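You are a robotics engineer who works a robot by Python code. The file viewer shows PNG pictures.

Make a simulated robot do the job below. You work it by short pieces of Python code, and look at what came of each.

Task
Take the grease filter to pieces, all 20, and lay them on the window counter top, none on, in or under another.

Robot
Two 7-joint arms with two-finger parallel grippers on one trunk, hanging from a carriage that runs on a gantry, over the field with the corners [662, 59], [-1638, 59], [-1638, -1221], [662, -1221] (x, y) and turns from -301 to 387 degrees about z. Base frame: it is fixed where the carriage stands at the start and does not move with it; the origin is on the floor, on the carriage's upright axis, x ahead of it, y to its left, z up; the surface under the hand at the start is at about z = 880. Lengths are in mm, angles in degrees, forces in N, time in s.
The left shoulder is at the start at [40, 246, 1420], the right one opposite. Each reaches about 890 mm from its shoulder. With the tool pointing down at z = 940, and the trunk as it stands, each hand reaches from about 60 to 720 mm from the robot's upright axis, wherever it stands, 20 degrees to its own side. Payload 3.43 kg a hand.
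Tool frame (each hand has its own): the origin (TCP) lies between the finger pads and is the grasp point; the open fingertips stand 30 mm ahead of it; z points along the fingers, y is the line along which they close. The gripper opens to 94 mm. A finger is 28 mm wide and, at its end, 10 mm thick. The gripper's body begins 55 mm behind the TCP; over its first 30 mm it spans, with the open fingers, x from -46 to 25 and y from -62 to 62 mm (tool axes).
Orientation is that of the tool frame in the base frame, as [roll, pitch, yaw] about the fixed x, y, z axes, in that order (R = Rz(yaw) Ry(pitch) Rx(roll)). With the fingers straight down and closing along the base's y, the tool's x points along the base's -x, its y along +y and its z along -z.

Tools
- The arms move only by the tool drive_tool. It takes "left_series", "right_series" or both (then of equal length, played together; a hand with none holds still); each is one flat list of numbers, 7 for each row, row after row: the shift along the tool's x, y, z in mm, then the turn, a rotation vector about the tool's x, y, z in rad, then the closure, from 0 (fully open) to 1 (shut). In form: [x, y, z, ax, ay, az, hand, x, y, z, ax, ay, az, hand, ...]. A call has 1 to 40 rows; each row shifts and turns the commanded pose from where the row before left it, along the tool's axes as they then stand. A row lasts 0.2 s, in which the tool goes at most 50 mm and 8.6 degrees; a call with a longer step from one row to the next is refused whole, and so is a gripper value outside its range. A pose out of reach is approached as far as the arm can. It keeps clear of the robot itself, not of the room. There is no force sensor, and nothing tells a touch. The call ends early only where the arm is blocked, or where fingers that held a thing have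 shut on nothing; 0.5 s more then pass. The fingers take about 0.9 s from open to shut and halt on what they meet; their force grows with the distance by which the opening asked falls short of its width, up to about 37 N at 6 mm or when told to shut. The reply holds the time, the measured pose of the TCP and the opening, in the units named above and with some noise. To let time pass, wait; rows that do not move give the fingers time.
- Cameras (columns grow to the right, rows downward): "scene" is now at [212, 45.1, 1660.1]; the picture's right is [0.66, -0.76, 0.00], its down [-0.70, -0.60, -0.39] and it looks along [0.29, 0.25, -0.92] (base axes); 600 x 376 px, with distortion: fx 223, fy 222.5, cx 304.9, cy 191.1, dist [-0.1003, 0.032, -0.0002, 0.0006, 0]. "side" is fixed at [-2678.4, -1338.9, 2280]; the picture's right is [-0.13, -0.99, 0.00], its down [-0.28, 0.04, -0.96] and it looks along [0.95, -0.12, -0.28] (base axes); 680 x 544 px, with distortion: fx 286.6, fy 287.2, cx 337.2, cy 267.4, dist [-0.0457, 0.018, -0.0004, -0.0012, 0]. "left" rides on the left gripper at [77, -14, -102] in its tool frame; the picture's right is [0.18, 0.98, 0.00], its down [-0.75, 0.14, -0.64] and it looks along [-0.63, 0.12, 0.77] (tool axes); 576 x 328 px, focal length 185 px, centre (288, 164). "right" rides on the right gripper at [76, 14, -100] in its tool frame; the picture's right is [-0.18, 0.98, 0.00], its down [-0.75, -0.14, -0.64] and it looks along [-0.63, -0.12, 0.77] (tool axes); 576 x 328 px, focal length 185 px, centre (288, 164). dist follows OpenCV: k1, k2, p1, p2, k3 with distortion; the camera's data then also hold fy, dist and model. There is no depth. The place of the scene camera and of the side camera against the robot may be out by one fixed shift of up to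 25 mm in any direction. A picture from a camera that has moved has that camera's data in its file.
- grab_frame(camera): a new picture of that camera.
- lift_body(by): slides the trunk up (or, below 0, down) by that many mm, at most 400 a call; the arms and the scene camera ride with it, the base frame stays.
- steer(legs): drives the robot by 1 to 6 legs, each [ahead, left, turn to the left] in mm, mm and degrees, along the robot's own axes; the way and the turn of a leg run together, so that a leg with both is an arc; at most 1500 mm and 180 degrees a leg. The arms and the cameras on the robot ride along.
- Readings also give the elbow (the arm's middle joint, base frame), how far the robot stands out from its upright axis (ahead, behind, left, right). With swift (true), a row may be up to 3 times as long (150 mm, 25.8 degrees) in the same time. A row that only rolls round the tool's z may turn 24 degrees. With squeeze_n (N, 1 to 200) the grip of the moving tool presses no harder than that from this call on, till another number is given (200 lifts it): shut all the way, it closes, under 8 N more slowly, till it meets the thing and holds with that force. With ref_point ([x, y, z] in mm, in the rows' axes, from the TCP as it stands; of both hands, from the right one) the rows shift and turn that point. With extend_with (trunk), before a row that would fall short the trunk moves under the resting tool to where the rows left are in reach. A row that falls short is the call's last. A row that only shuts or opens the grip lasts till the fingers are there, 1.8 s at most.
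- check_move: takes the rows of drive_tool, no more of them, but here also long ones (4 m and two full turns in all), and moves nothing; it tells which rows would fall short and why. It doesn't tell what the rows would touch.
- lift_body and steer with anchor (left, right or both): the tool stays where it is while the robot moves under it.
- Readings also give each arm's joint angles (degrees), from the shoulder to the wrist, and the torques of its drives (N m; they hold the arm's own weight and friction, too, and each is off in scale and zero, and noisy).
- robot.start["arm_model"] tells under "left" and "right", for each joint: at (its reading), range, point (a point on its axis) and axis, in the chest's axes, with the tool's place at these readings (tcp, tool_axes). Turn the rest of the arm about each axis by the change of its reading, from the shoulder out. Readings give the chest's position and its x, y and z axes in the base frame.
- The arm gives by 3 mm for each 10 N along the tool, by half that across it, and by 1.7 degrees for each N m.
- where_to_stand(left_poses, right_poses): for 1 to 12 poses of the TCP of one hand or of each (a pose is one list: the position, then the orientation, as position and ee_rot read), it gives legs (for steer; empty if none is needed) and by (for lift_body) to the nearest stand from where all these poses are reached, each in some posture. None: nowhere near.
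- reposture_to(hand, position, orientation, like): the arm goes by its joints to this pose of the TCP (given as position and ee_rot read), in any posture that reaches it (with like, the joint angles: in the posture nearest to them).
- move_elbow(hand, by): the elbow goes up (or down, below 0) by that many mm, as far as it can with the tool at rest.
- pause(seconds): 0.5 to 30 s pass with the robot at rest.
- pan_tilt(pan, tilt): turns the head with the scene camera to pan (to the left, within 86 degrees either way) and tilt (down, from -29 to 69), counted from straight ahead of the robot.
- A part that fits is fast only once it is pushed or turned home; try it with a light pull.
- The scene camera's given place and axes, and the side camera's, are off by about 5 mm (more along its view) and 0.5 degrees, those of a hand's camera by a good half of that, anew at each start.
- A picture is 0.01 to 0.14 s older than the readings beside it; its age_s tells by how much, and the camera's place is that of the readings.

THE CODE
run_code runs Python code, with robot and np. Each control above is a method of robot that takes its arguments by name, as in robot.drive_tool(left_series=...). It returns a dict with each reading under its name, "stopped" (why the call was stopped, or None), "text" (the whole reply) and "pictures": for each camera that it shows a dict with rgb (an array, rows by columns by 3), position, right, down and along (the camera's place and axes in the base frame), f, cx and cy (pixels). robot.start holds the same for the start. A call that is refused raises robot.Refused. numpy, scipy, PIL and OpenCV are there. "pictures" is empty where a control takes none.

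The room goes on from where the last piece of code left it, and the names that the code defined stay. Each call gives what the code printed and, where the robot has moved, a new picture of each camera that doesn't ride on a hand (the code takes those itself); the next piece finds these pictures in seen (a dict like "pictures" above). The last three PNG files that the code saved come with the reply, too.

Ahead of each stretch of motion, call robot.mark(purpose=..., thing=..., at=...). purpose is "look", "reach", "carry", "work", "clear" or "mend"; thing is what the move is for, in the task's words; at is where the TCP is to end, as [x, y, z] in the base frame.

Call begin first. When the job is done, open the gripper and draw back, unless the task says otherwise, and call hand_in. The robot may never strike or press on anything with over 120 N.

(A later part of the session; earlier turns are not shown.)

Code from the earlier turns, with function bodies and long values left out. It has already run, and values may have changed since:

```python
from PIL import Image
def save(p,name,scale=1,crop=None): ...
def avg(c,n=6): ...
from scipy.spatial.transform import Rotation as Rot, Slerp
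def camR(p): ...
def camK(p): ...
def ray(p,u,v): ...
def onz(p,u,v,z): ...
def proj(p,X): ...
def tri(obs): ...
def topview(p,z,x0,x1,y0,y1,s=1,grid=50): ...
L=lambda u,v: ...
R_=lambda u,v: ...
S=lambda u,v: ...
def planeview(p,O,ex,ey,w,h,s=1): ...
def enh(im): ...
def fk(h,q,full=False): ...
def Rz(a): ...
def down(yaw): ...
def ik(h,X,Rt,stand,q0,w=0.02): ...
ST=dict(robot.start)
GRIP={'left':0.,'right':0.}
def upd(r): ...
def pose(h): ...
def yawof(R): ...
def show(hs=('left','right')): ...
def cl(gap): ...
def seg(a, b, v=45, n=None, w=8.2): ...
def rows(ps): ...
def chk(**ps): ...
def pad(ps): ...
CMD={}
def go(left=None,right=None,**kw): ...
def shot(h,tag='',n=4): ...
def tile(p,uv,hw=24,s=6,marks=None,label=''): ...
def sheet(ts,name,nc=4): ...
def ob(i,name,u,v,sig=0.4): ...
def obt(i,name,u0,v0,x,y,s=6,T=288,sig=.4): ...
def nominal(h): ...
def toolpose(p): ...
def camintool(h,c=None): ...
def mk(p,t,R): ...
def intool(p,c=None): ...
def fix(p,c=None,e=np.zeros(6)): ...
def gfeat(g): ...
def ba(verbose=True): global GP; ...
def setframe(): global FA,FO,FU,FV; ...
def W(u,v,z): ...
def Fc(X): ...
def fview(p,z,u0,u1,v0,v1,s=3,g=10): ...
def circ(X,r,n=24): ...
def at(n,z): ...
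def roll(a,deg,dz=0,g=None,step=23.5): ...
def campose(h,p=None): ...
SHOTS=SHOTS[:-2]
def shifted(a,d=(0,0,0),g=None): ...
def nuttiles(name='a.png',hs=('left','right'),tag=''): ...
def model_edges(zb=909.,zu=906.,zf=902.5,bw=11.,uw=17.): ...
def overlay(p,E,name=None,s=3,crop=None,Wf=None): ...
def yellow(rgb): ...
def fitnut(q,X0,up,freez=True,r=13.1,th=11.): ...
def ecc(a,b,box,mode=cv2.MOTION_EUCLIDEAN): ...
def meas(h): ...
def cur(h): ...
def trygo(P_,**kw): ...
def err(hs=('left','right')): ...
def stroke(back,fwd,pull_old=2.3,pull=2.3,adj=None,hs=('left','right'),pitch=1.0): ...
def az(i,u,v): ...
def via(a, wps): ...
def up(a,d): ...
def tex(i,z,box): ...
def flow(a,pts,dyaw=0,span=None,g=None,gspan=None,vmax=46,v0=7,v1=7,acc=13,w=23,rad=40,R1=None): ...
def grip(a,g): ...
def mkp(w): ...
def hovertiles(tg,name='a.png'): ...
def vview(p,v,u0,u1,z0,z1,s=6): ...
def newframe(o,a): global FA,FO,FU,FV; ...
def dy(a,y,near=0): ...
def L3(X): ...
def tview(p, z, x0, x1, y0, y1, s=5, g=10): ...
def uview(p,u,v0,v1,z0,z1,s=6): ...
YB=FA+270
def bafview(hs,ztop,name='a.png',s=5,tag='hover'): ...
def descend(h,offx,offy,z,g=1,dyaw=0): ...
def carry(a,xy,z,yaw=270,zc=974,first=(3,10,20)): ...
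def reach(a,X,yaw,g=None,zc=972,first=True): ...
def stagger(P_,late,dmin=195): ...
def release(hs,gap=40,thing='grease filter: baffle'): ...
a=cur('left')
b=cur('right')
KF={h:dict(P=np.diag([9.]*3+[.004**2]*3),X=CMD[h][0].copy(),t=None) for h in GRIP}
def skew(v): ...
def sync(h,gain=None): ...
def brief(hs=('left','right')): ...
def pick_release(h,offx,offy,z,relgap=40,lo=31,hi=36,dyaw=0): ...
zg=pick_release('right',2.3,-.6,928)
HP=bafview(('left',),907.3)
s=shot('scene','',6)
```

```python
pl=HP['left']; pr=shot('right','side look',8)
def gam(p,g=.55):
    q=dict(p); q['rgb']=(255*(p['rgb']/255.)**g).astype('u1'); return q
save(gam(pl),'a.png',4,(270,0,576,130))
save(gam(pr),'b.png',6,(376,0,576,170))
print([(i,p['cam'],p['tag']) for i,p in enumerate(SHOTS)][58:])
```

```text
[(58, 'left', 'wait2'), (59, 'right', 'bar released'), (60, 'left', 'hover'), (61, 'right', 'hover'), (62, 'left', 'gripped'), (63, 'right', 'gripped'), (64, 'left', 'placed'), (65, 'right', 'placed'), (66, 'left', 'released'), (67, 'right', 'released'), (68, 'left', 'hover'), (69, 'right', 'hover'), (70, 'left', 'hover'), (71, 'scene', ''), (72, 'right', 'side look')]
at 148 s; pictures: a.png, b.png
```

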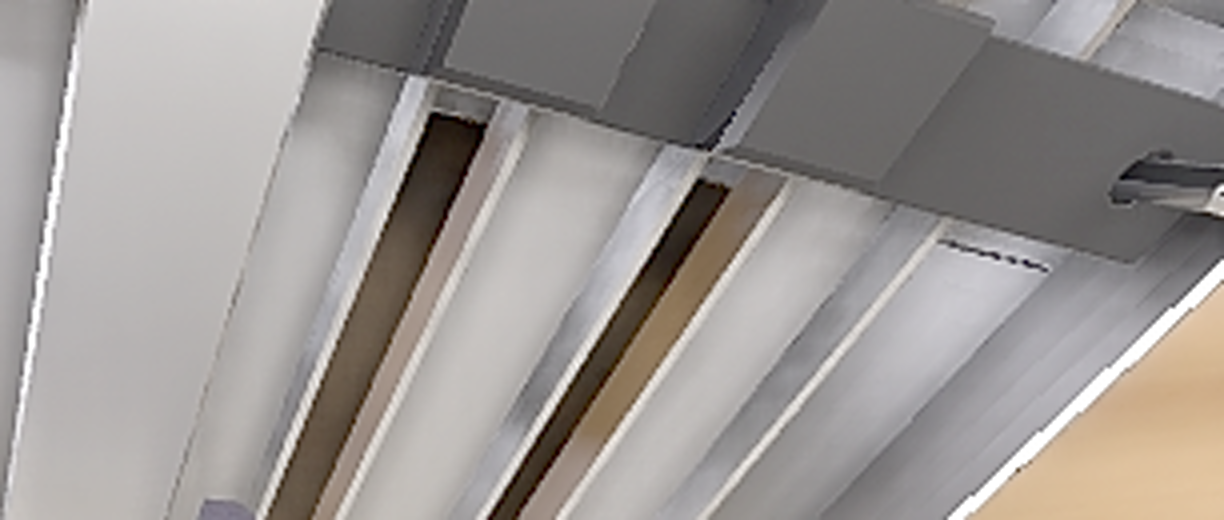

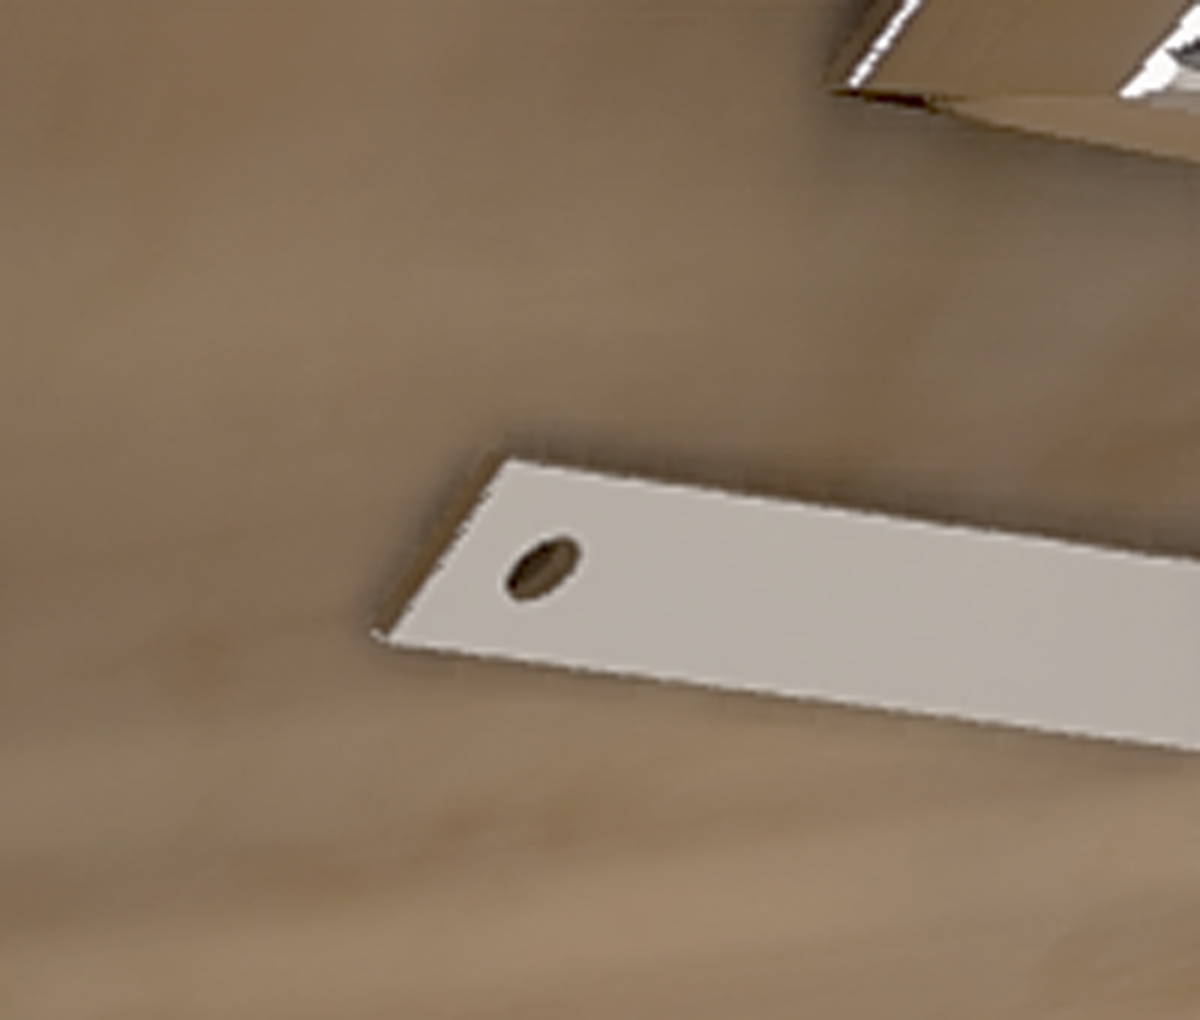

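```python
Image.fromarray(np.vstack([fview(gam(SHOTS[i]),895.5,-190,0,-125,-60,7) for i in (70,68,60)])).save('a.png')
for i in (70,68,60,69): print(Fc(fix(SHOTS[i])['position']))
Image.fromarray(np.vstack([fview(gam(SHOTS[69]),895.5,0,190,-125,-60,7),fview(gam(SHOTS[57]),895.5,-100,90,60,125,7)])).save('b.png'); print(Fc(fix(SHOTS[57])['position']))
```

```text
[  15.49  -71.92 1044.61]
[ -33.89  -74.7  1041.22]
[ -83.98  -74.35 1044.96]
[  38.94  -76.17 1055.06]
[  95.33  146.98 1030.75]
at 148 s; pictures: a.png, b.png
```

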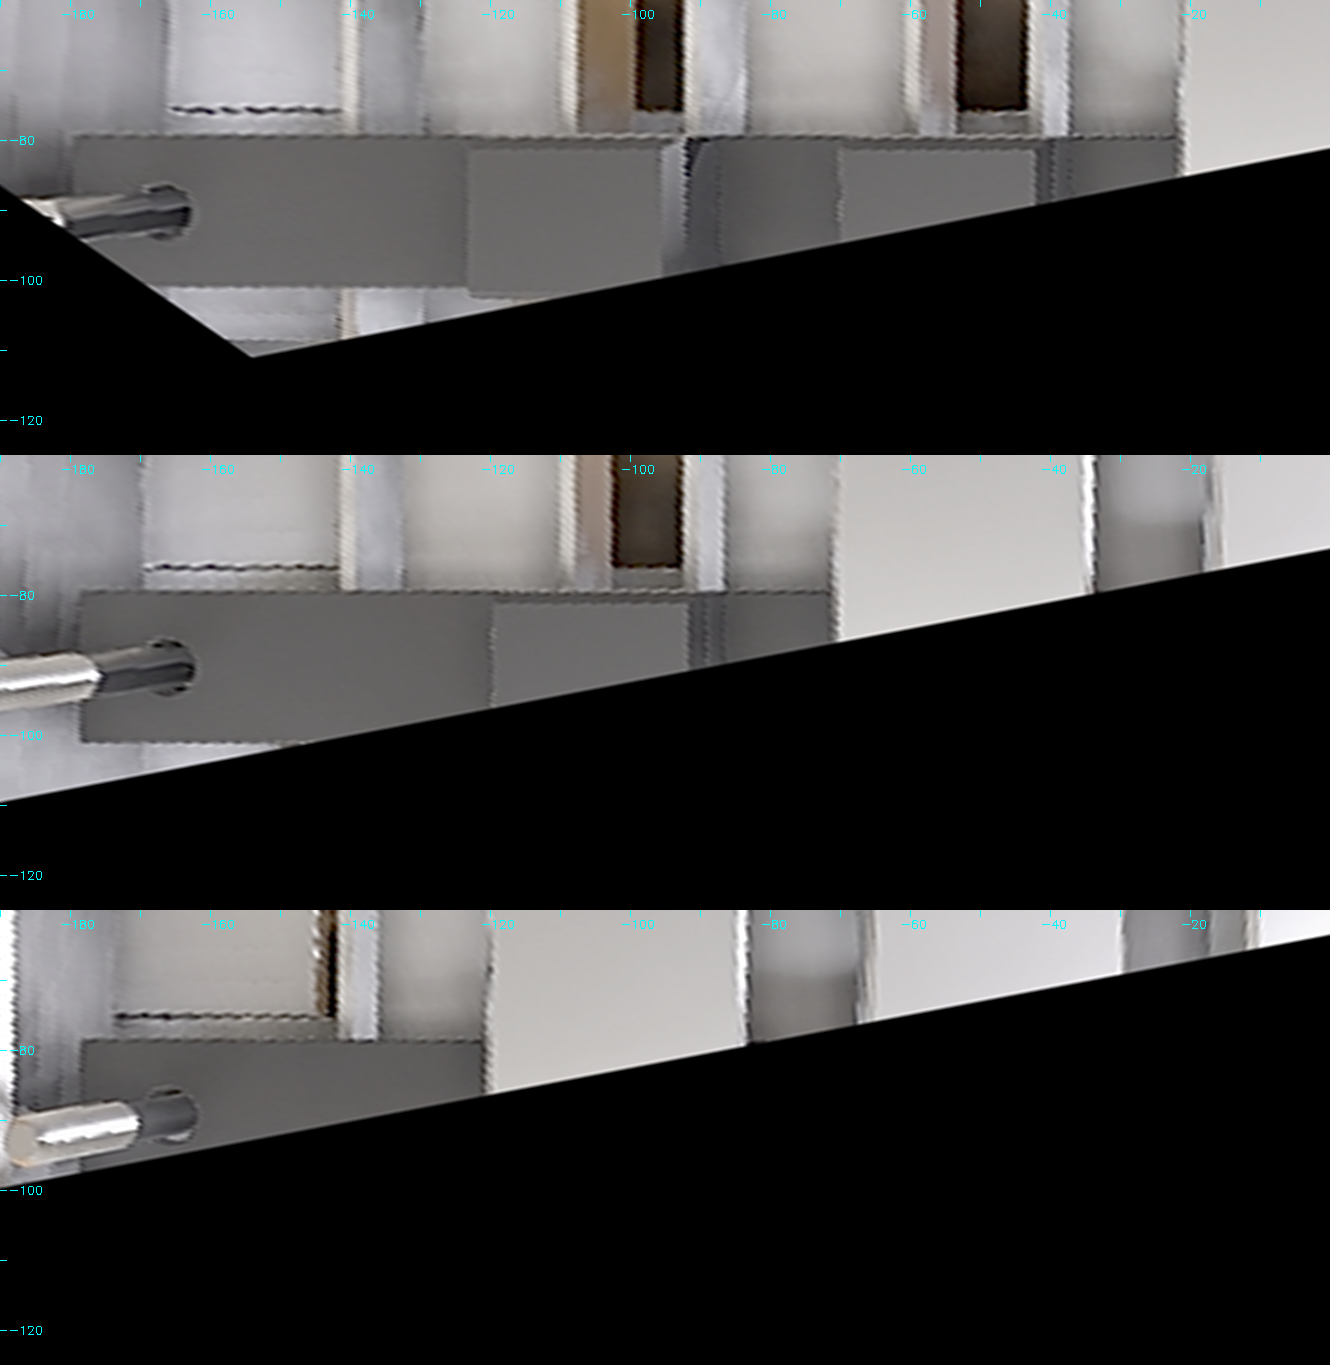

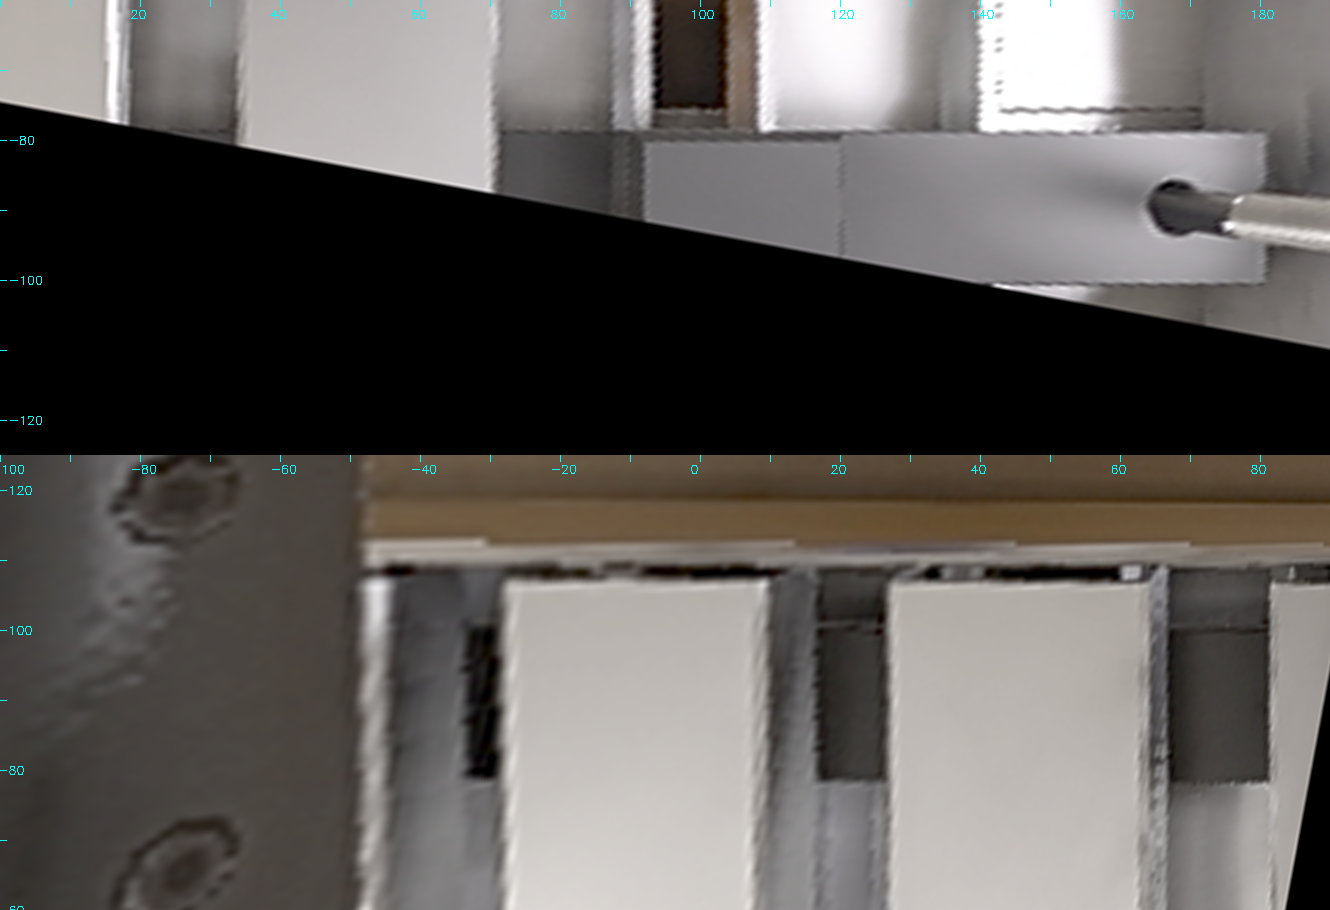

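```python
robot.mark(purpose='reach',thing='grease filter: fifth upper baffle',at=L3(W(0,0,928)))
zg=pick_release('left',1,.4,928)
robot.mark(purpose='carry',thing='grease filter: fifth upper baffle',at=[160,360,911])
b=cur('right')
trygo({'left':carry(cur('left'),(160,360),zg-17.3),'right':flow(b,[up(b,18),[*b[0][:2],975],[800,316,978]],dy(b,YB),(1,3),w=8,vmax=20)}); brief()
HP=bafview(('left',),890.3,s=3)
s=shot('scene','',6); pr=shot('right','wait')
Image.fromarray(np.vstack([fview(gam(s),895,-200,200,-130,130,2.5,20),fview(gam(SHOTS[58]),895.5,-200,0,50,125,5)])).save('b.png')
save(gam(pr),'c.png',4,(300,0,576,170))
```

```text
left [514.83 255.75 929.13] err [0.89 0.13 1.13] gap 33.3 tq [12.19, -9.01, 1.08, 9.53] q5-7 [-35.6, -77.2, 61.7]
right [867.7  361.55 910.63] err [-0.06  0.43 -0.06] gap 40.6 tq [12.56, 3.27, 0.1, 11.63] q5-7 [-3.8, -75.3, -17.9]
left [158.65 360.12 913.56] err [-1.35  0.12  2.02] gap 33.3 tq [14.02, 3.89, 1.57, 8.57] q5-7 [-44.0, -72.6, 41.8]
right [800.53 316.22 977.76] err [ 0.53  0.22 -0.24] gap 40.6 tq [10.32, 1.48, 0.41, 12.13] q5-7 [7.1, -90.5, -3.0]
at 154 s; pictures: scene, side, a.png, b.png, c.png
```

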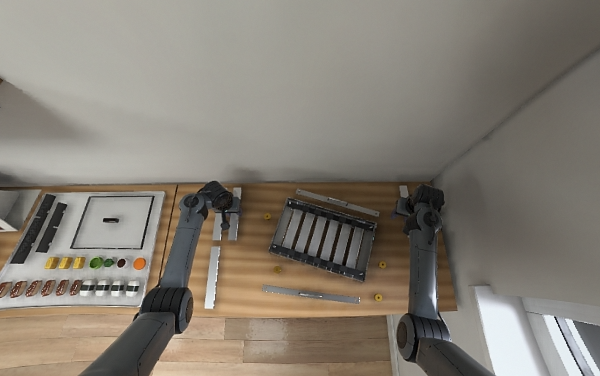

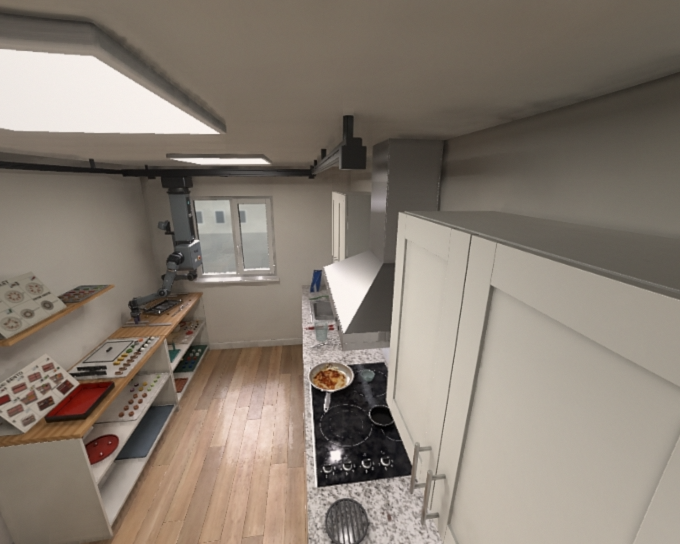

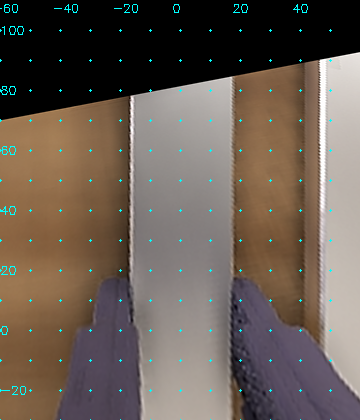

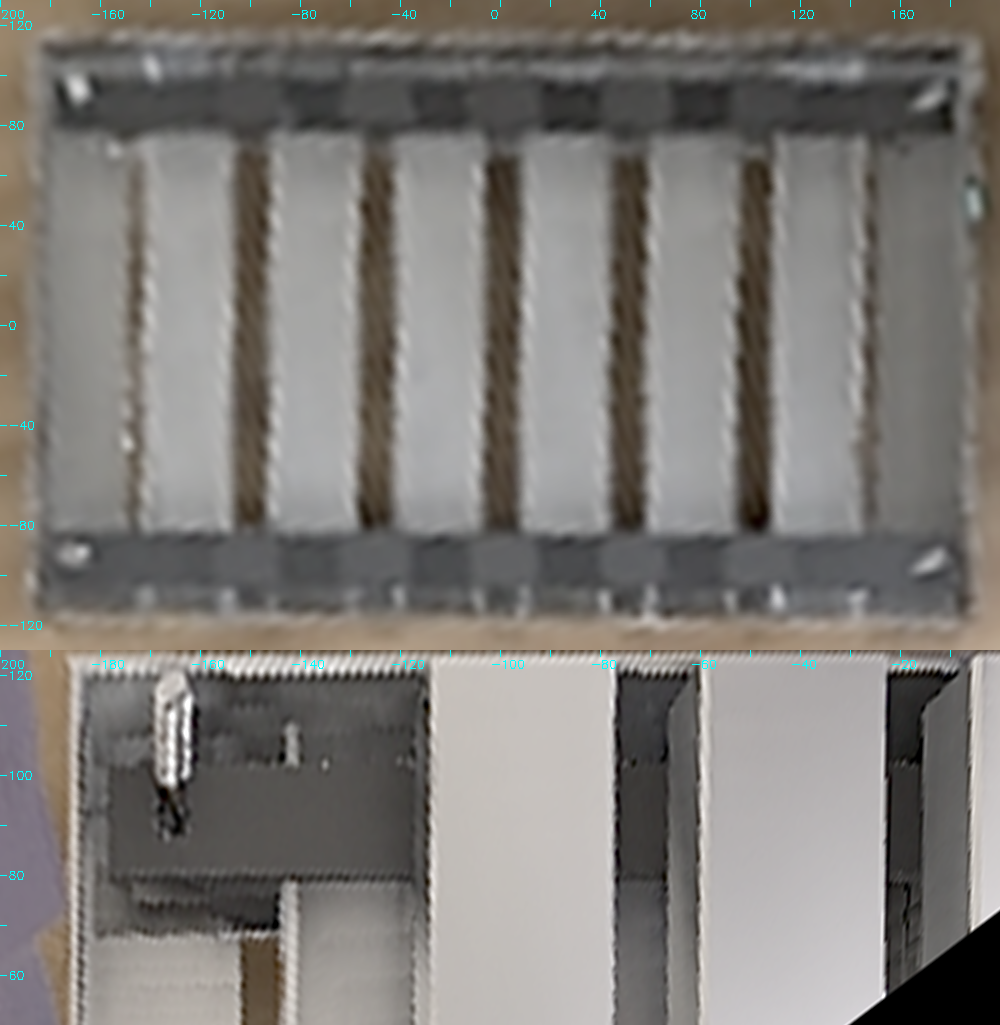

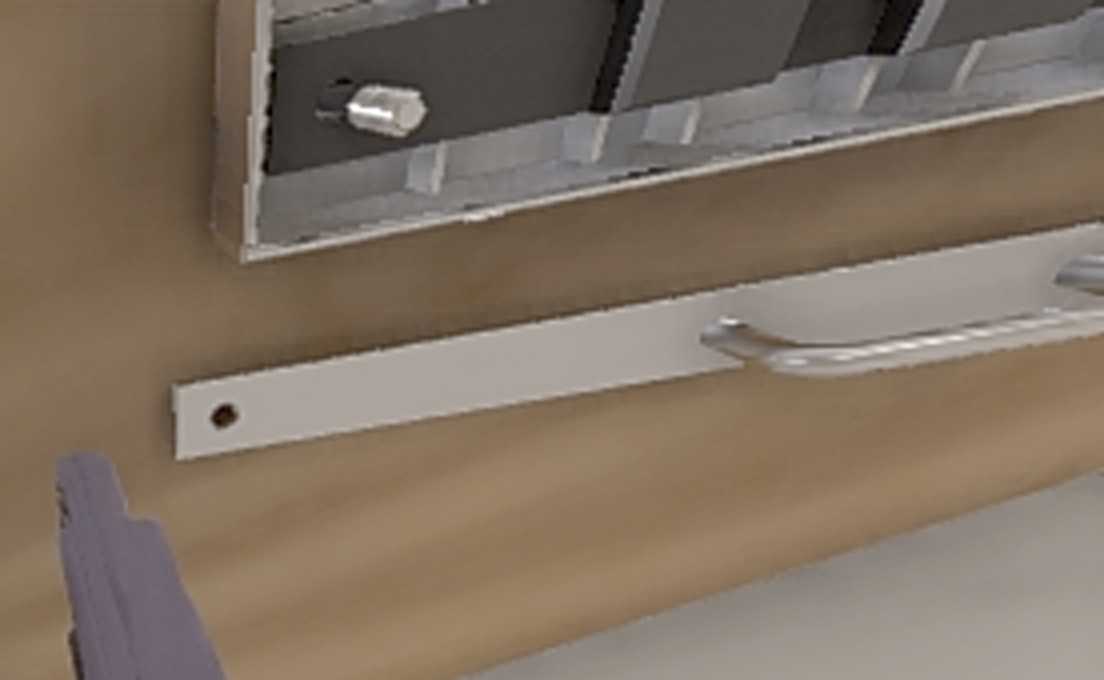

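```python
sync('left'); a=cur('left')
robot.mark(purpose='clear',thing='grease filter: fifth upper baffle',at=L3(up(a,20)))
c=shifted(a,(0,0,-2)); go(left=[a]+grip(c,cl(40))); brief(['left']); sync('left')
robot.mark(purpose='reach',thing='grease filter: far spacer',at=L3(W(0,90,927)))
trygo({'left':reach(cur('left'),W(0,90,946),YB,g=cl(35))}); brief(['left'])
p=shot('left','far spacer'); z=meas('left')[0][2]
Image.fromarray(np.hstack([tview(gam(p),z-905,-50,70,-60,60,5),tview(gam(p),z-895.5,-50,70,-60,60,5)])).save('a.png')
Image.fromarray(vview(gam(p),79,-80,80,875,915,7)).save('b.png')
```

```text
left [157.76 360.64 909.65] err [-1.28  0.53 -1.39] gap 40.4 tq [14.72, 2.94, 2.02, 8.74] q5-7 [-43.4, -71.9, 41.6]
left [546.37 342.83 943.7 ] err [ 3.72  1.98 -2.3 ] gap 34.2 tq [16.7, -9.82, 1.32, 8.56] q5-7 [-33.9, -67.5, 57.7]
at 158 s; pictures: scene, side, a.png, b.png
```

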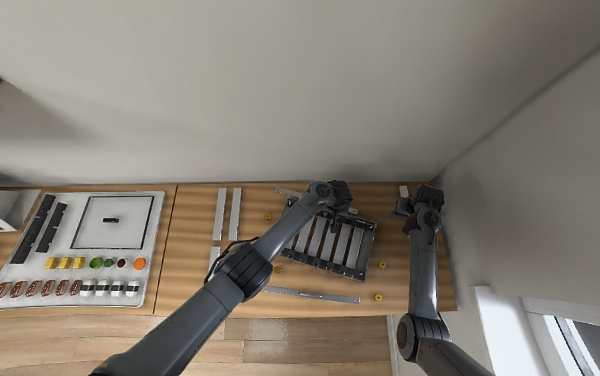

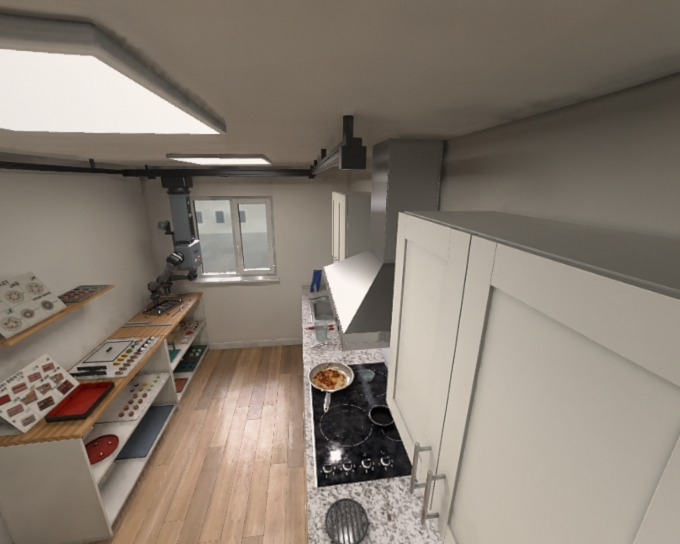

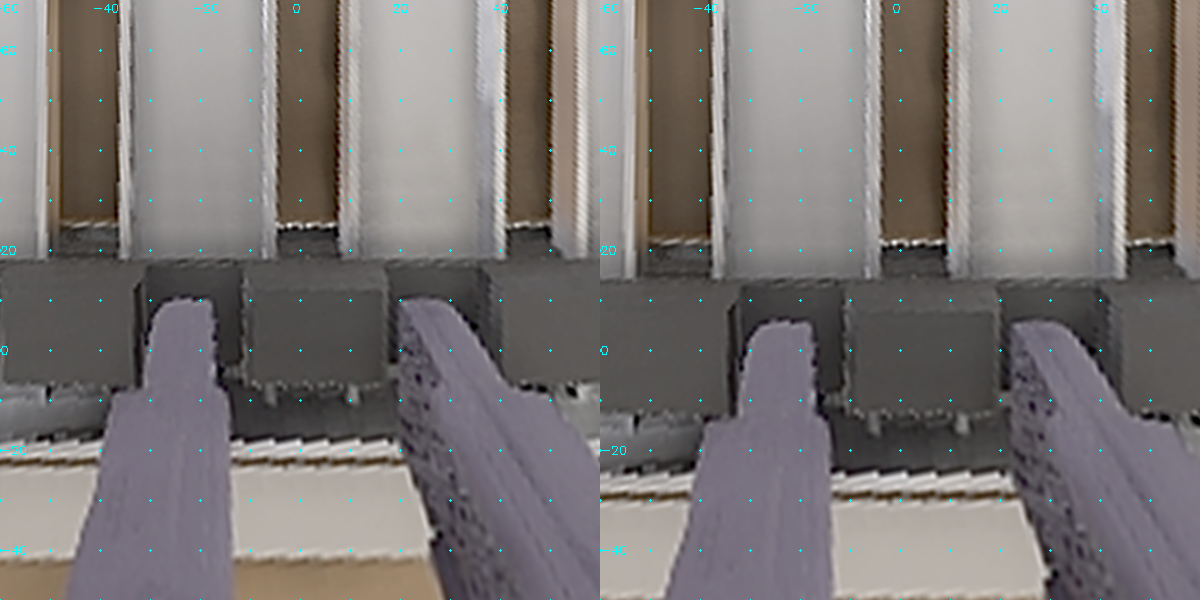

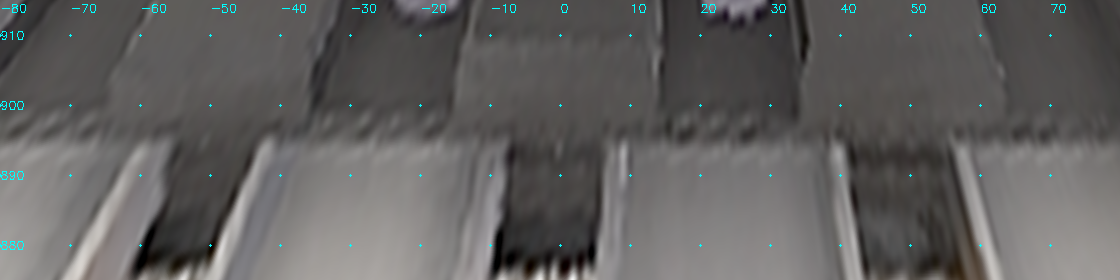

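```python
sync('left'); p=descend('left',2.5,3.1,928.3)
p=[p[0]]+[shifted(q,g=cl(39)) for q in p[1:-1]]+[p[-1]]
trygo({'left':p}); brief(['left']); zg=meas('left')[0][2]
assert 24<ST['left_finger_gap']<31 and zg<931
sync('left'); zg=(zg+cur('left')[0][2])/2
p0=shot('left','sp gripped')
robot.mark(purpose='carry',thing='grease filter: far spacer',at=[-30,235,913])
a=cur('left'); trygo({'left':[shifted(a,(0,0,d)) for d in (0,3,9,17,26,36,46)]}); brief(['left'])
p=shot('left','sp up'); pr=shot('right','sp up')
Image.fromarray(np.vstack([tview(gam(q),23.5,-30,60,-120,190,4) for q in (p0,p)])).save('a.png')
save(gam(pr),'c.png',3,(300,0,576,170))
```

```text
left [542.54 341.04 928.5 ] err [0.88 0.15 0.2 ] gap 28.1 tq [16.95, -9.46, 1.3, 8.63] q5-7 [-34.4, -62.4, 59.4]
left [540.89 339.39 975.16] err [-1.19 -1.57  0.76] gap 28.1 tq [17.91, -10.6, 1.68, 8.94] q5-7 [-45.1, -73.9, 67.0]
at 162 s; pictures: scene, side, a.png, c.png
```

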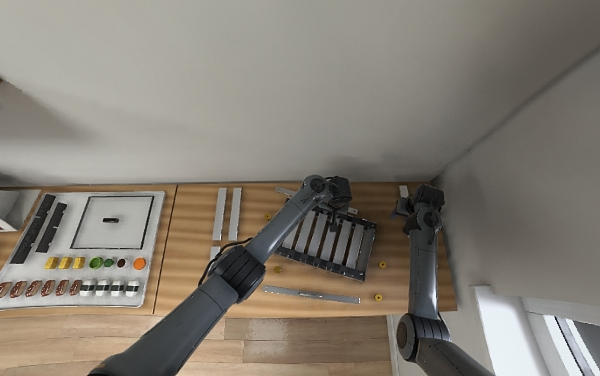

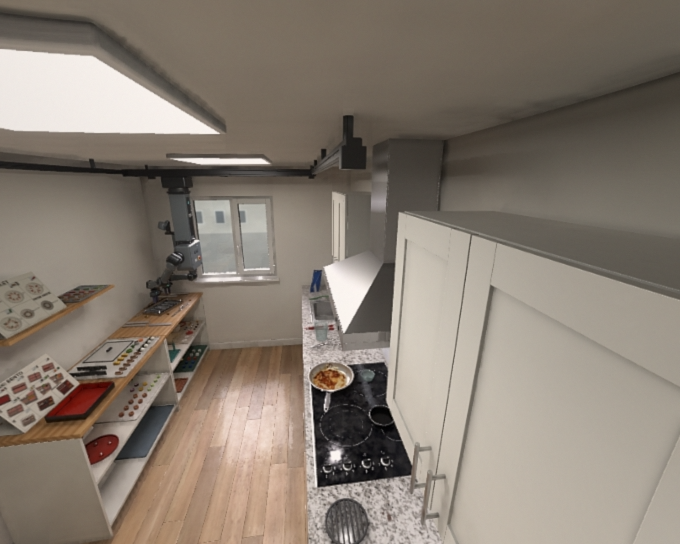

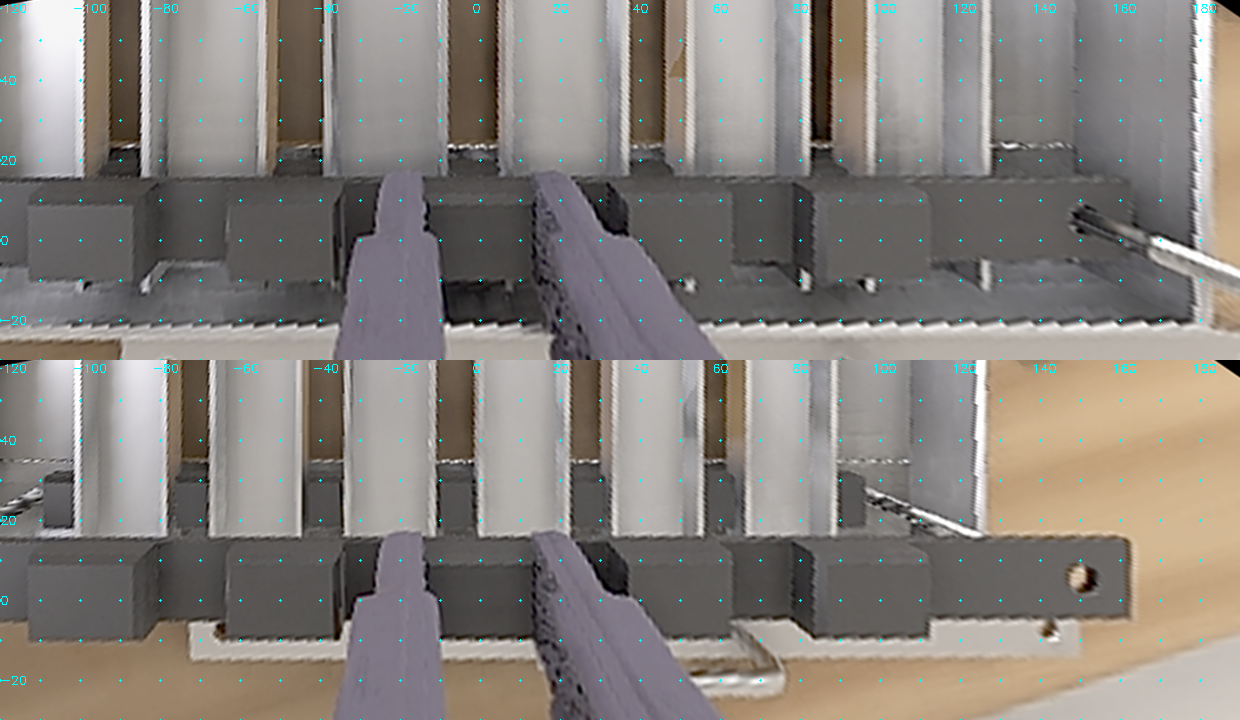

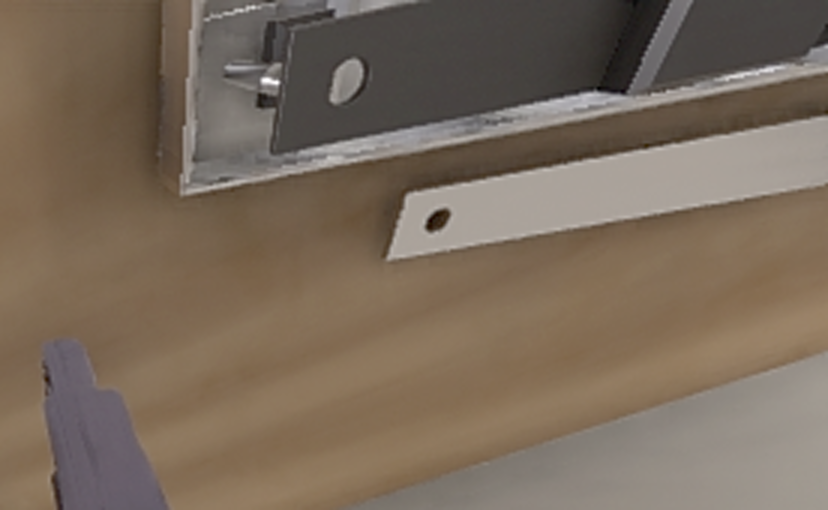

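```python
sync('left'); a=cur('left')
trygo({'left':flow(a,[[-30,235,972],[-30,235,zg-15.8]],dy(a,180),(0.05,1.1),w=7,v1=4,vmax=44)}); brief(['left']); print(zg,ST['left_elbow'])
p=shot('left','sp down')
Image.fromarray(np.vstack([tview(gam(q),23.5,-30,60,-120,190,4) for q in (p,)])).save('a.png')
```

```text
left [-31.43 236.18 912.88] err [-1.43  1.18  0.24] gap 28.1 tq [6.61, 8.32, 2.41, 7.06] q5-7 [-54.4, -71.9, -66.3]
928.4434092628119 [93.2, -58.4, 1207.0]
at 165 s; pictures: scene, side, a.png
```

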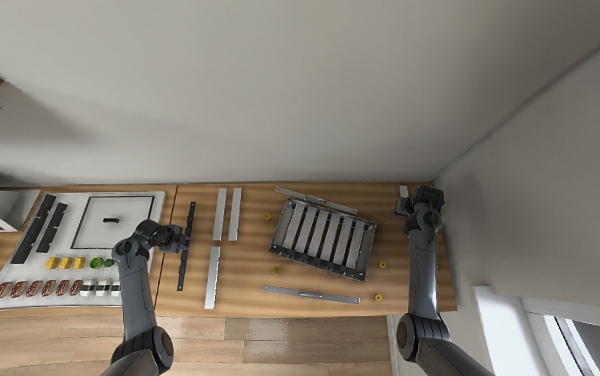

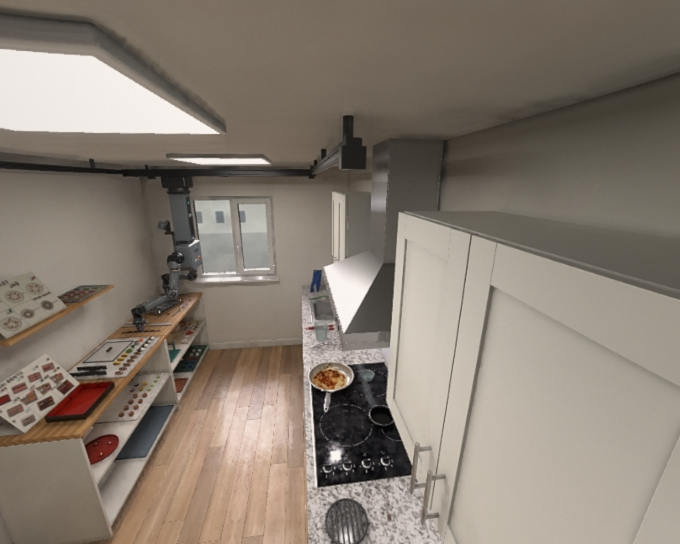

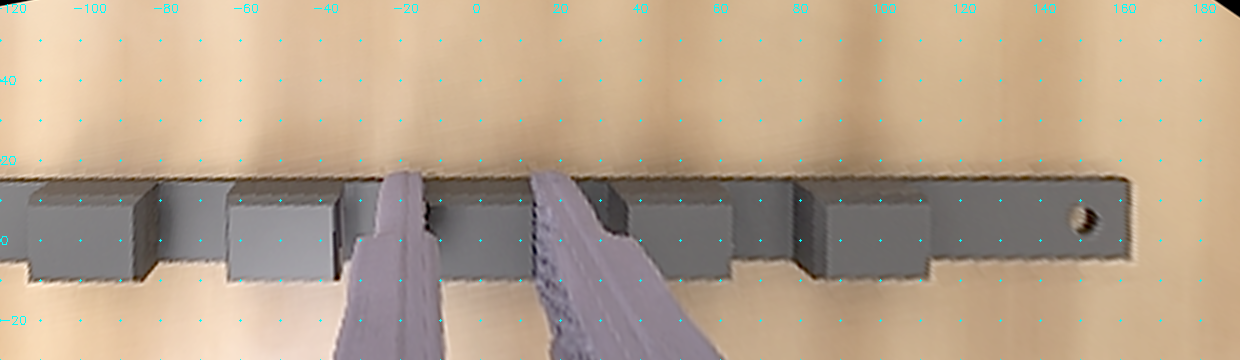

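```python
s_old=[p for p in SHOTS if p['cam']=='scene'][-1]
s=shot('scene','bar moved',8)
Image.fromarray(np.vstack([topview(fix(q),882,-200,1050,-50,520,1.1,50) for q in (s_old,s)])).save('a.png')
pr=shot('right','bar moved'); prs=[p for p in SHOTS if p['cam']=='right' and p['tag']=='wait'][-1]
pf=[p for p in SHOTS if p['tag']=='far spacer'][-1]
Image.fromarray(np.vstack([fview(gam(q,.7),881.5,-260,240,90,210,2.6,20) for q in (prs,pr,pf)])).save('b.png')
```

```text
at 165 s; pictures: a.png, b.png
```

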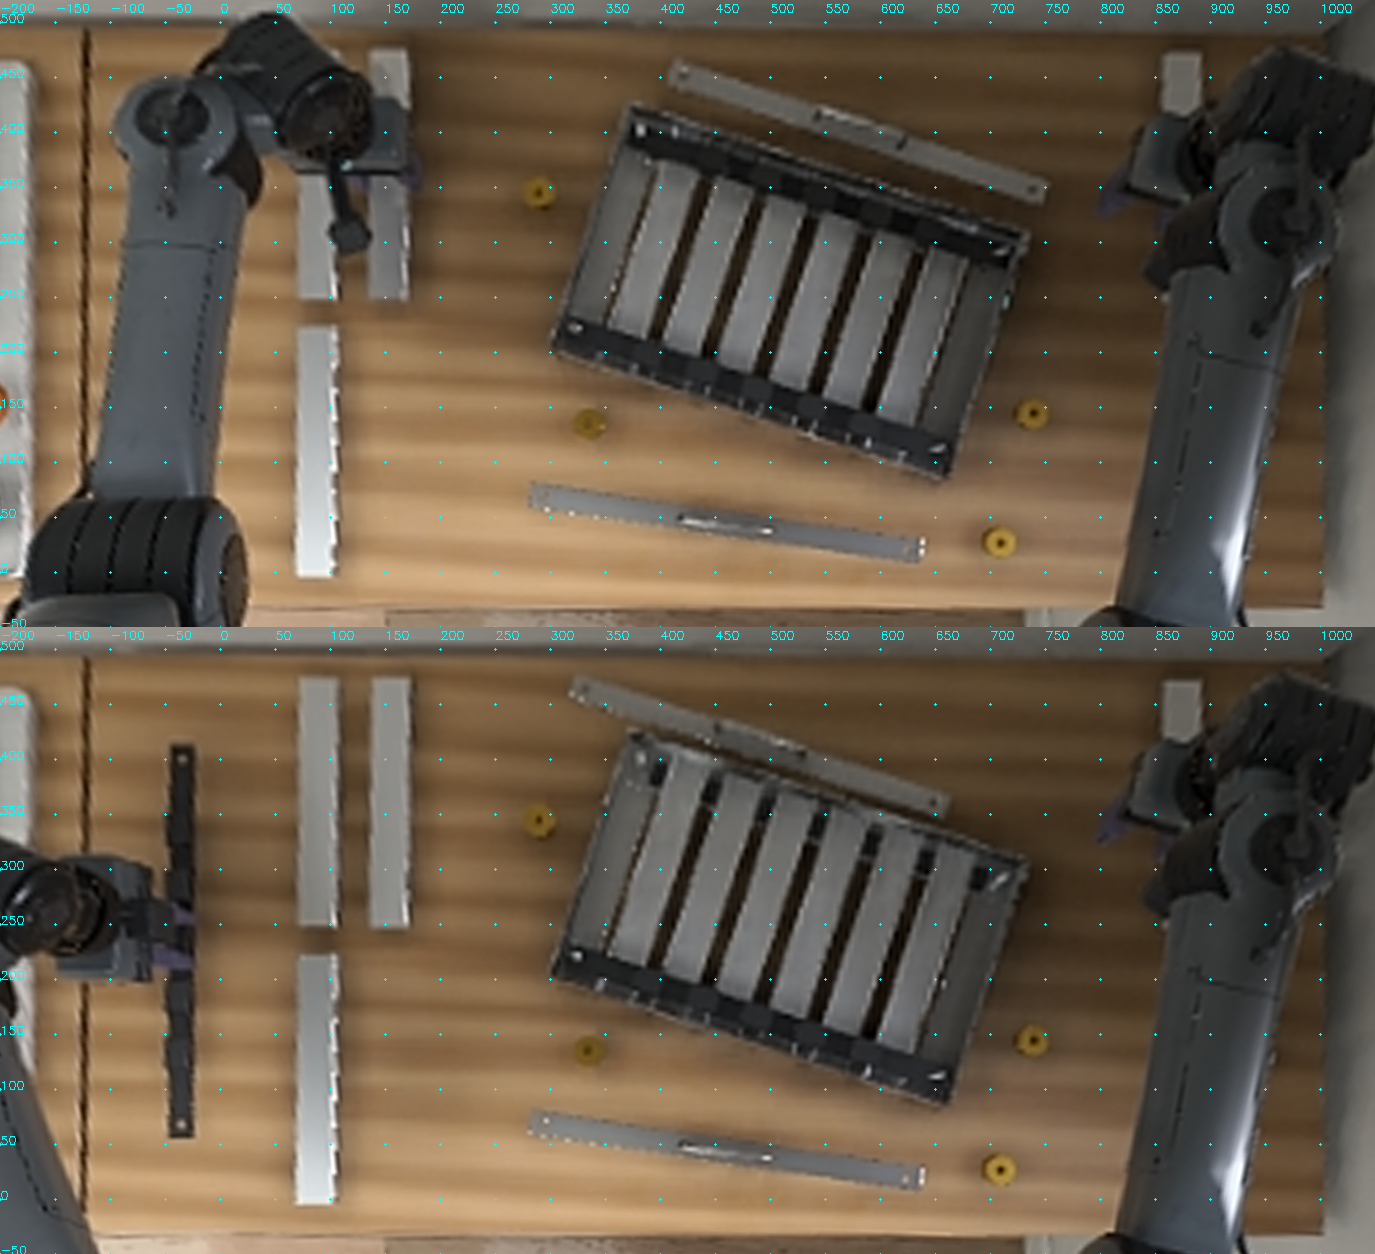

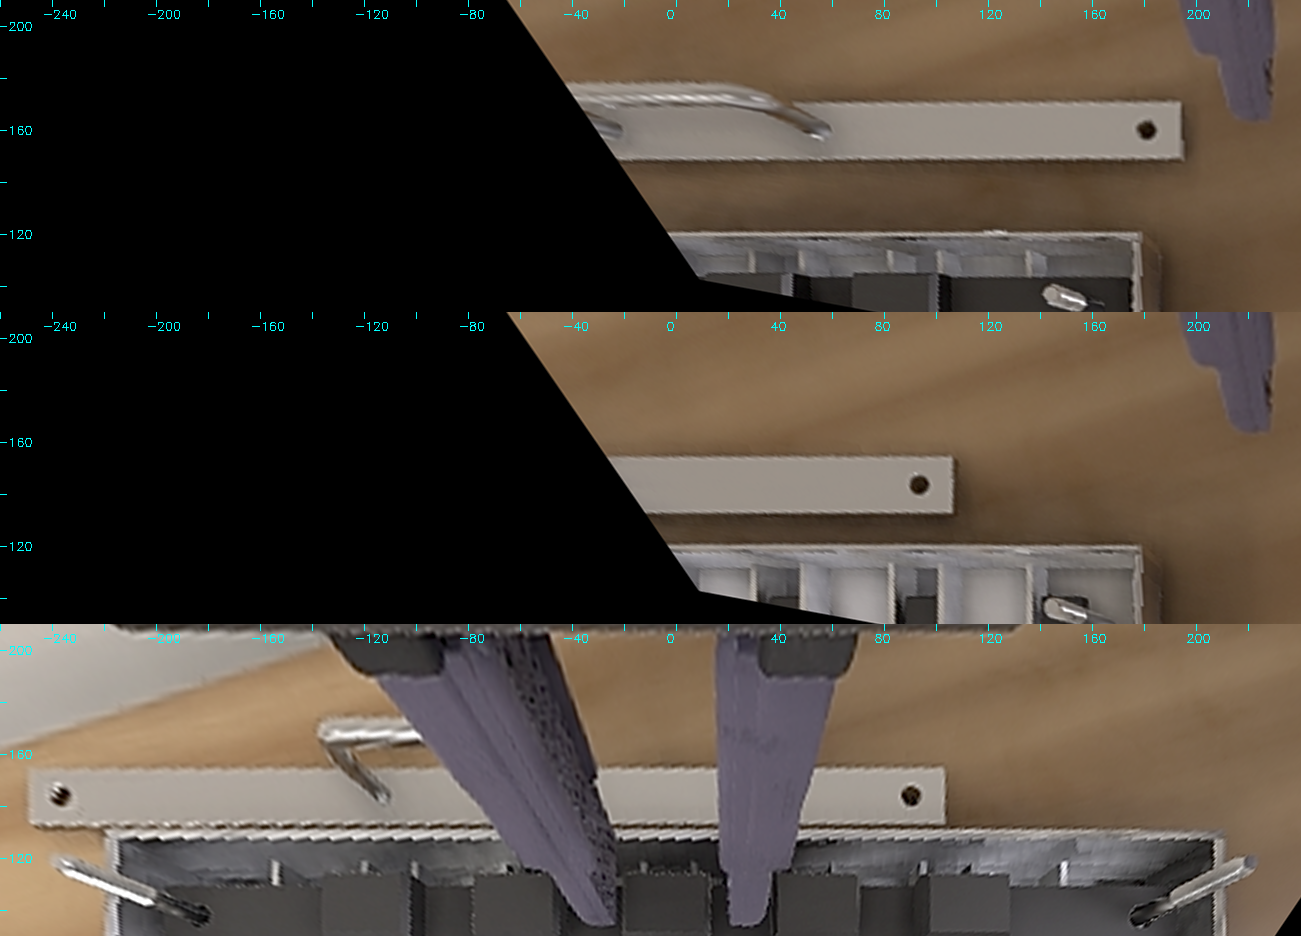

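```python
release(('left',),38,'grease filter: far spacer'); p1=shot('left','sp rel'); sync('left')
robot.mark(purpose='reach',thing='grease filter: near spacer',at=L3(W(0,-90,928)))
trygo({'left':reach(cur('left'),W(0,-90,947),YB)}); brief(['left'])
p2=shot('left','near spacer'); z=meas('left')[0][2]
Image.fromarray(tview(gam(p2),z-905,-50,50,-60,60,5)).save('a.png')
Image.fromarray(np.vstack([tview(gam(q),23.5,-20,30,-60,190,4) for q in (p,p1)])).save('b.png')
```

```text
left [486.21 168.07 949.61] err [-1.2  -1.47  2.61] gap 38.2 tq [6.92, -7.67, -0.01, 9.0] q5-7 [-11.3, -86.8, 40.8]
at 170 s; pictures: scene, side, a.png, b.png
```

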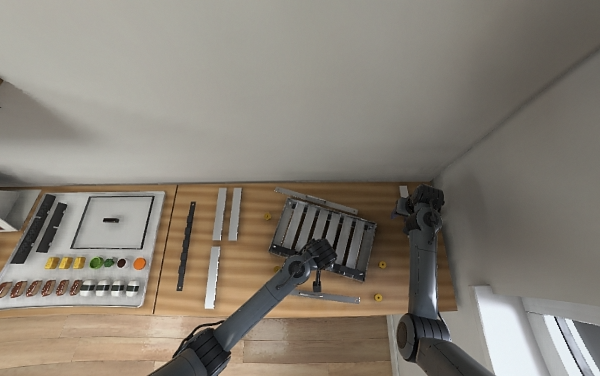

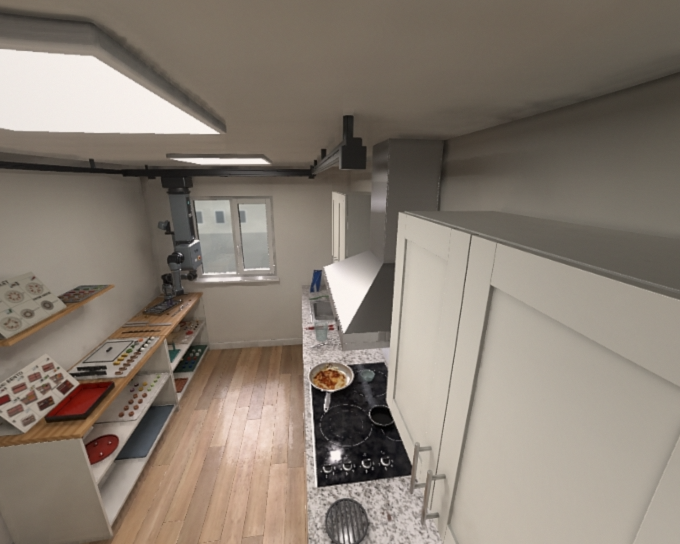

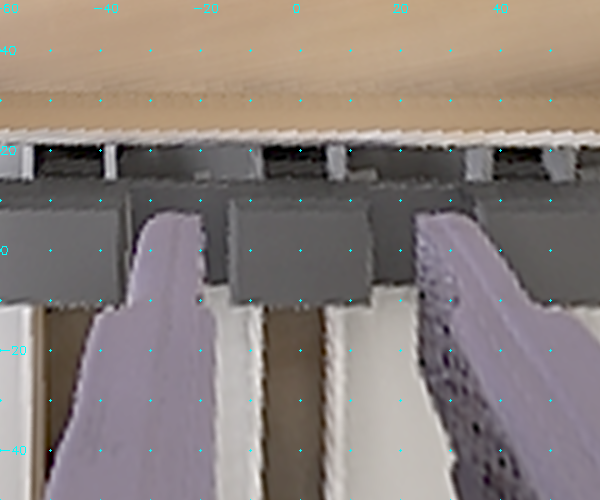

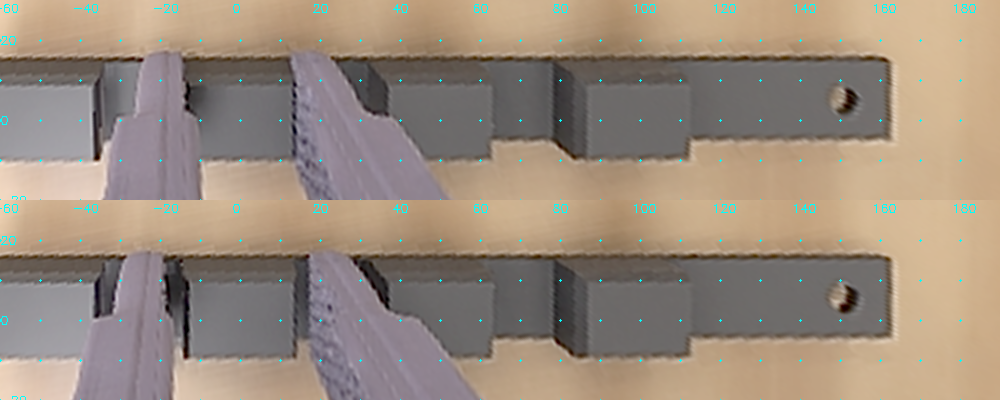

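```python
zg=pick_release('left',-1.3,.1,928.3,relgap=None,lo=24,hi=31)
robot.mark(purpose='carry',thing='grease filter: near spacer',at=[28,235,913])
a=cur('left'); pl=[shifted(a,(0,0,d)) for d in (0,3,9,17,26,36)]
pl+=flow(pl[-1],[up(a,52),[28,235,972],[28,235,zg-15.5]],dy(a,180),(1.05,2.1),w=7,v0=10,v1=4,vmax=44,rad=30)[1:]
pr=[cur('right')]*9+reach(cur('right'),W(125,0,935),YB,first=False)
trygo(stagger({'left':pl,'right':pr},'right',300)); brief()
HP=bafview(('right',),893.5)
p=shot('left','sp down'); Image.fromarray(tview(gam(p),23.5,-30,60,-120,190,3)).save('b.png')
```

```text
left [487.53 169.73 929.68] err [0.82 0.13 1.38] gap 28.0 tq [5.48, -6.79, -0.21, 7.71] q5-7 [-10.7, -83.3, 41.0]
right [800.27 316.47 977.61] err [ 0.01  0.4  -0.28] gap 40.6 tq [10.27, 1.43, 0.22, 12.45] q5-7 [7.1, -90.4, -3.0]
left [ 30.26 237.07 912.55] err [ 2.26  2.07 -1.29] gap 28.0 tq [6.23, 6.5, 1.65, 6.26] q5-7 [-56.0, -72.8, -56.6]
right [632.16 218.35 936.56] err [-1.83  1.53  1.56] gap 40.6 tq [6.23, -2.17, -0.08, 11.64] q5-7 [15.4, -84.4, 14.7]
at 176 s; pictures: scene, side, a.png, b.png
```

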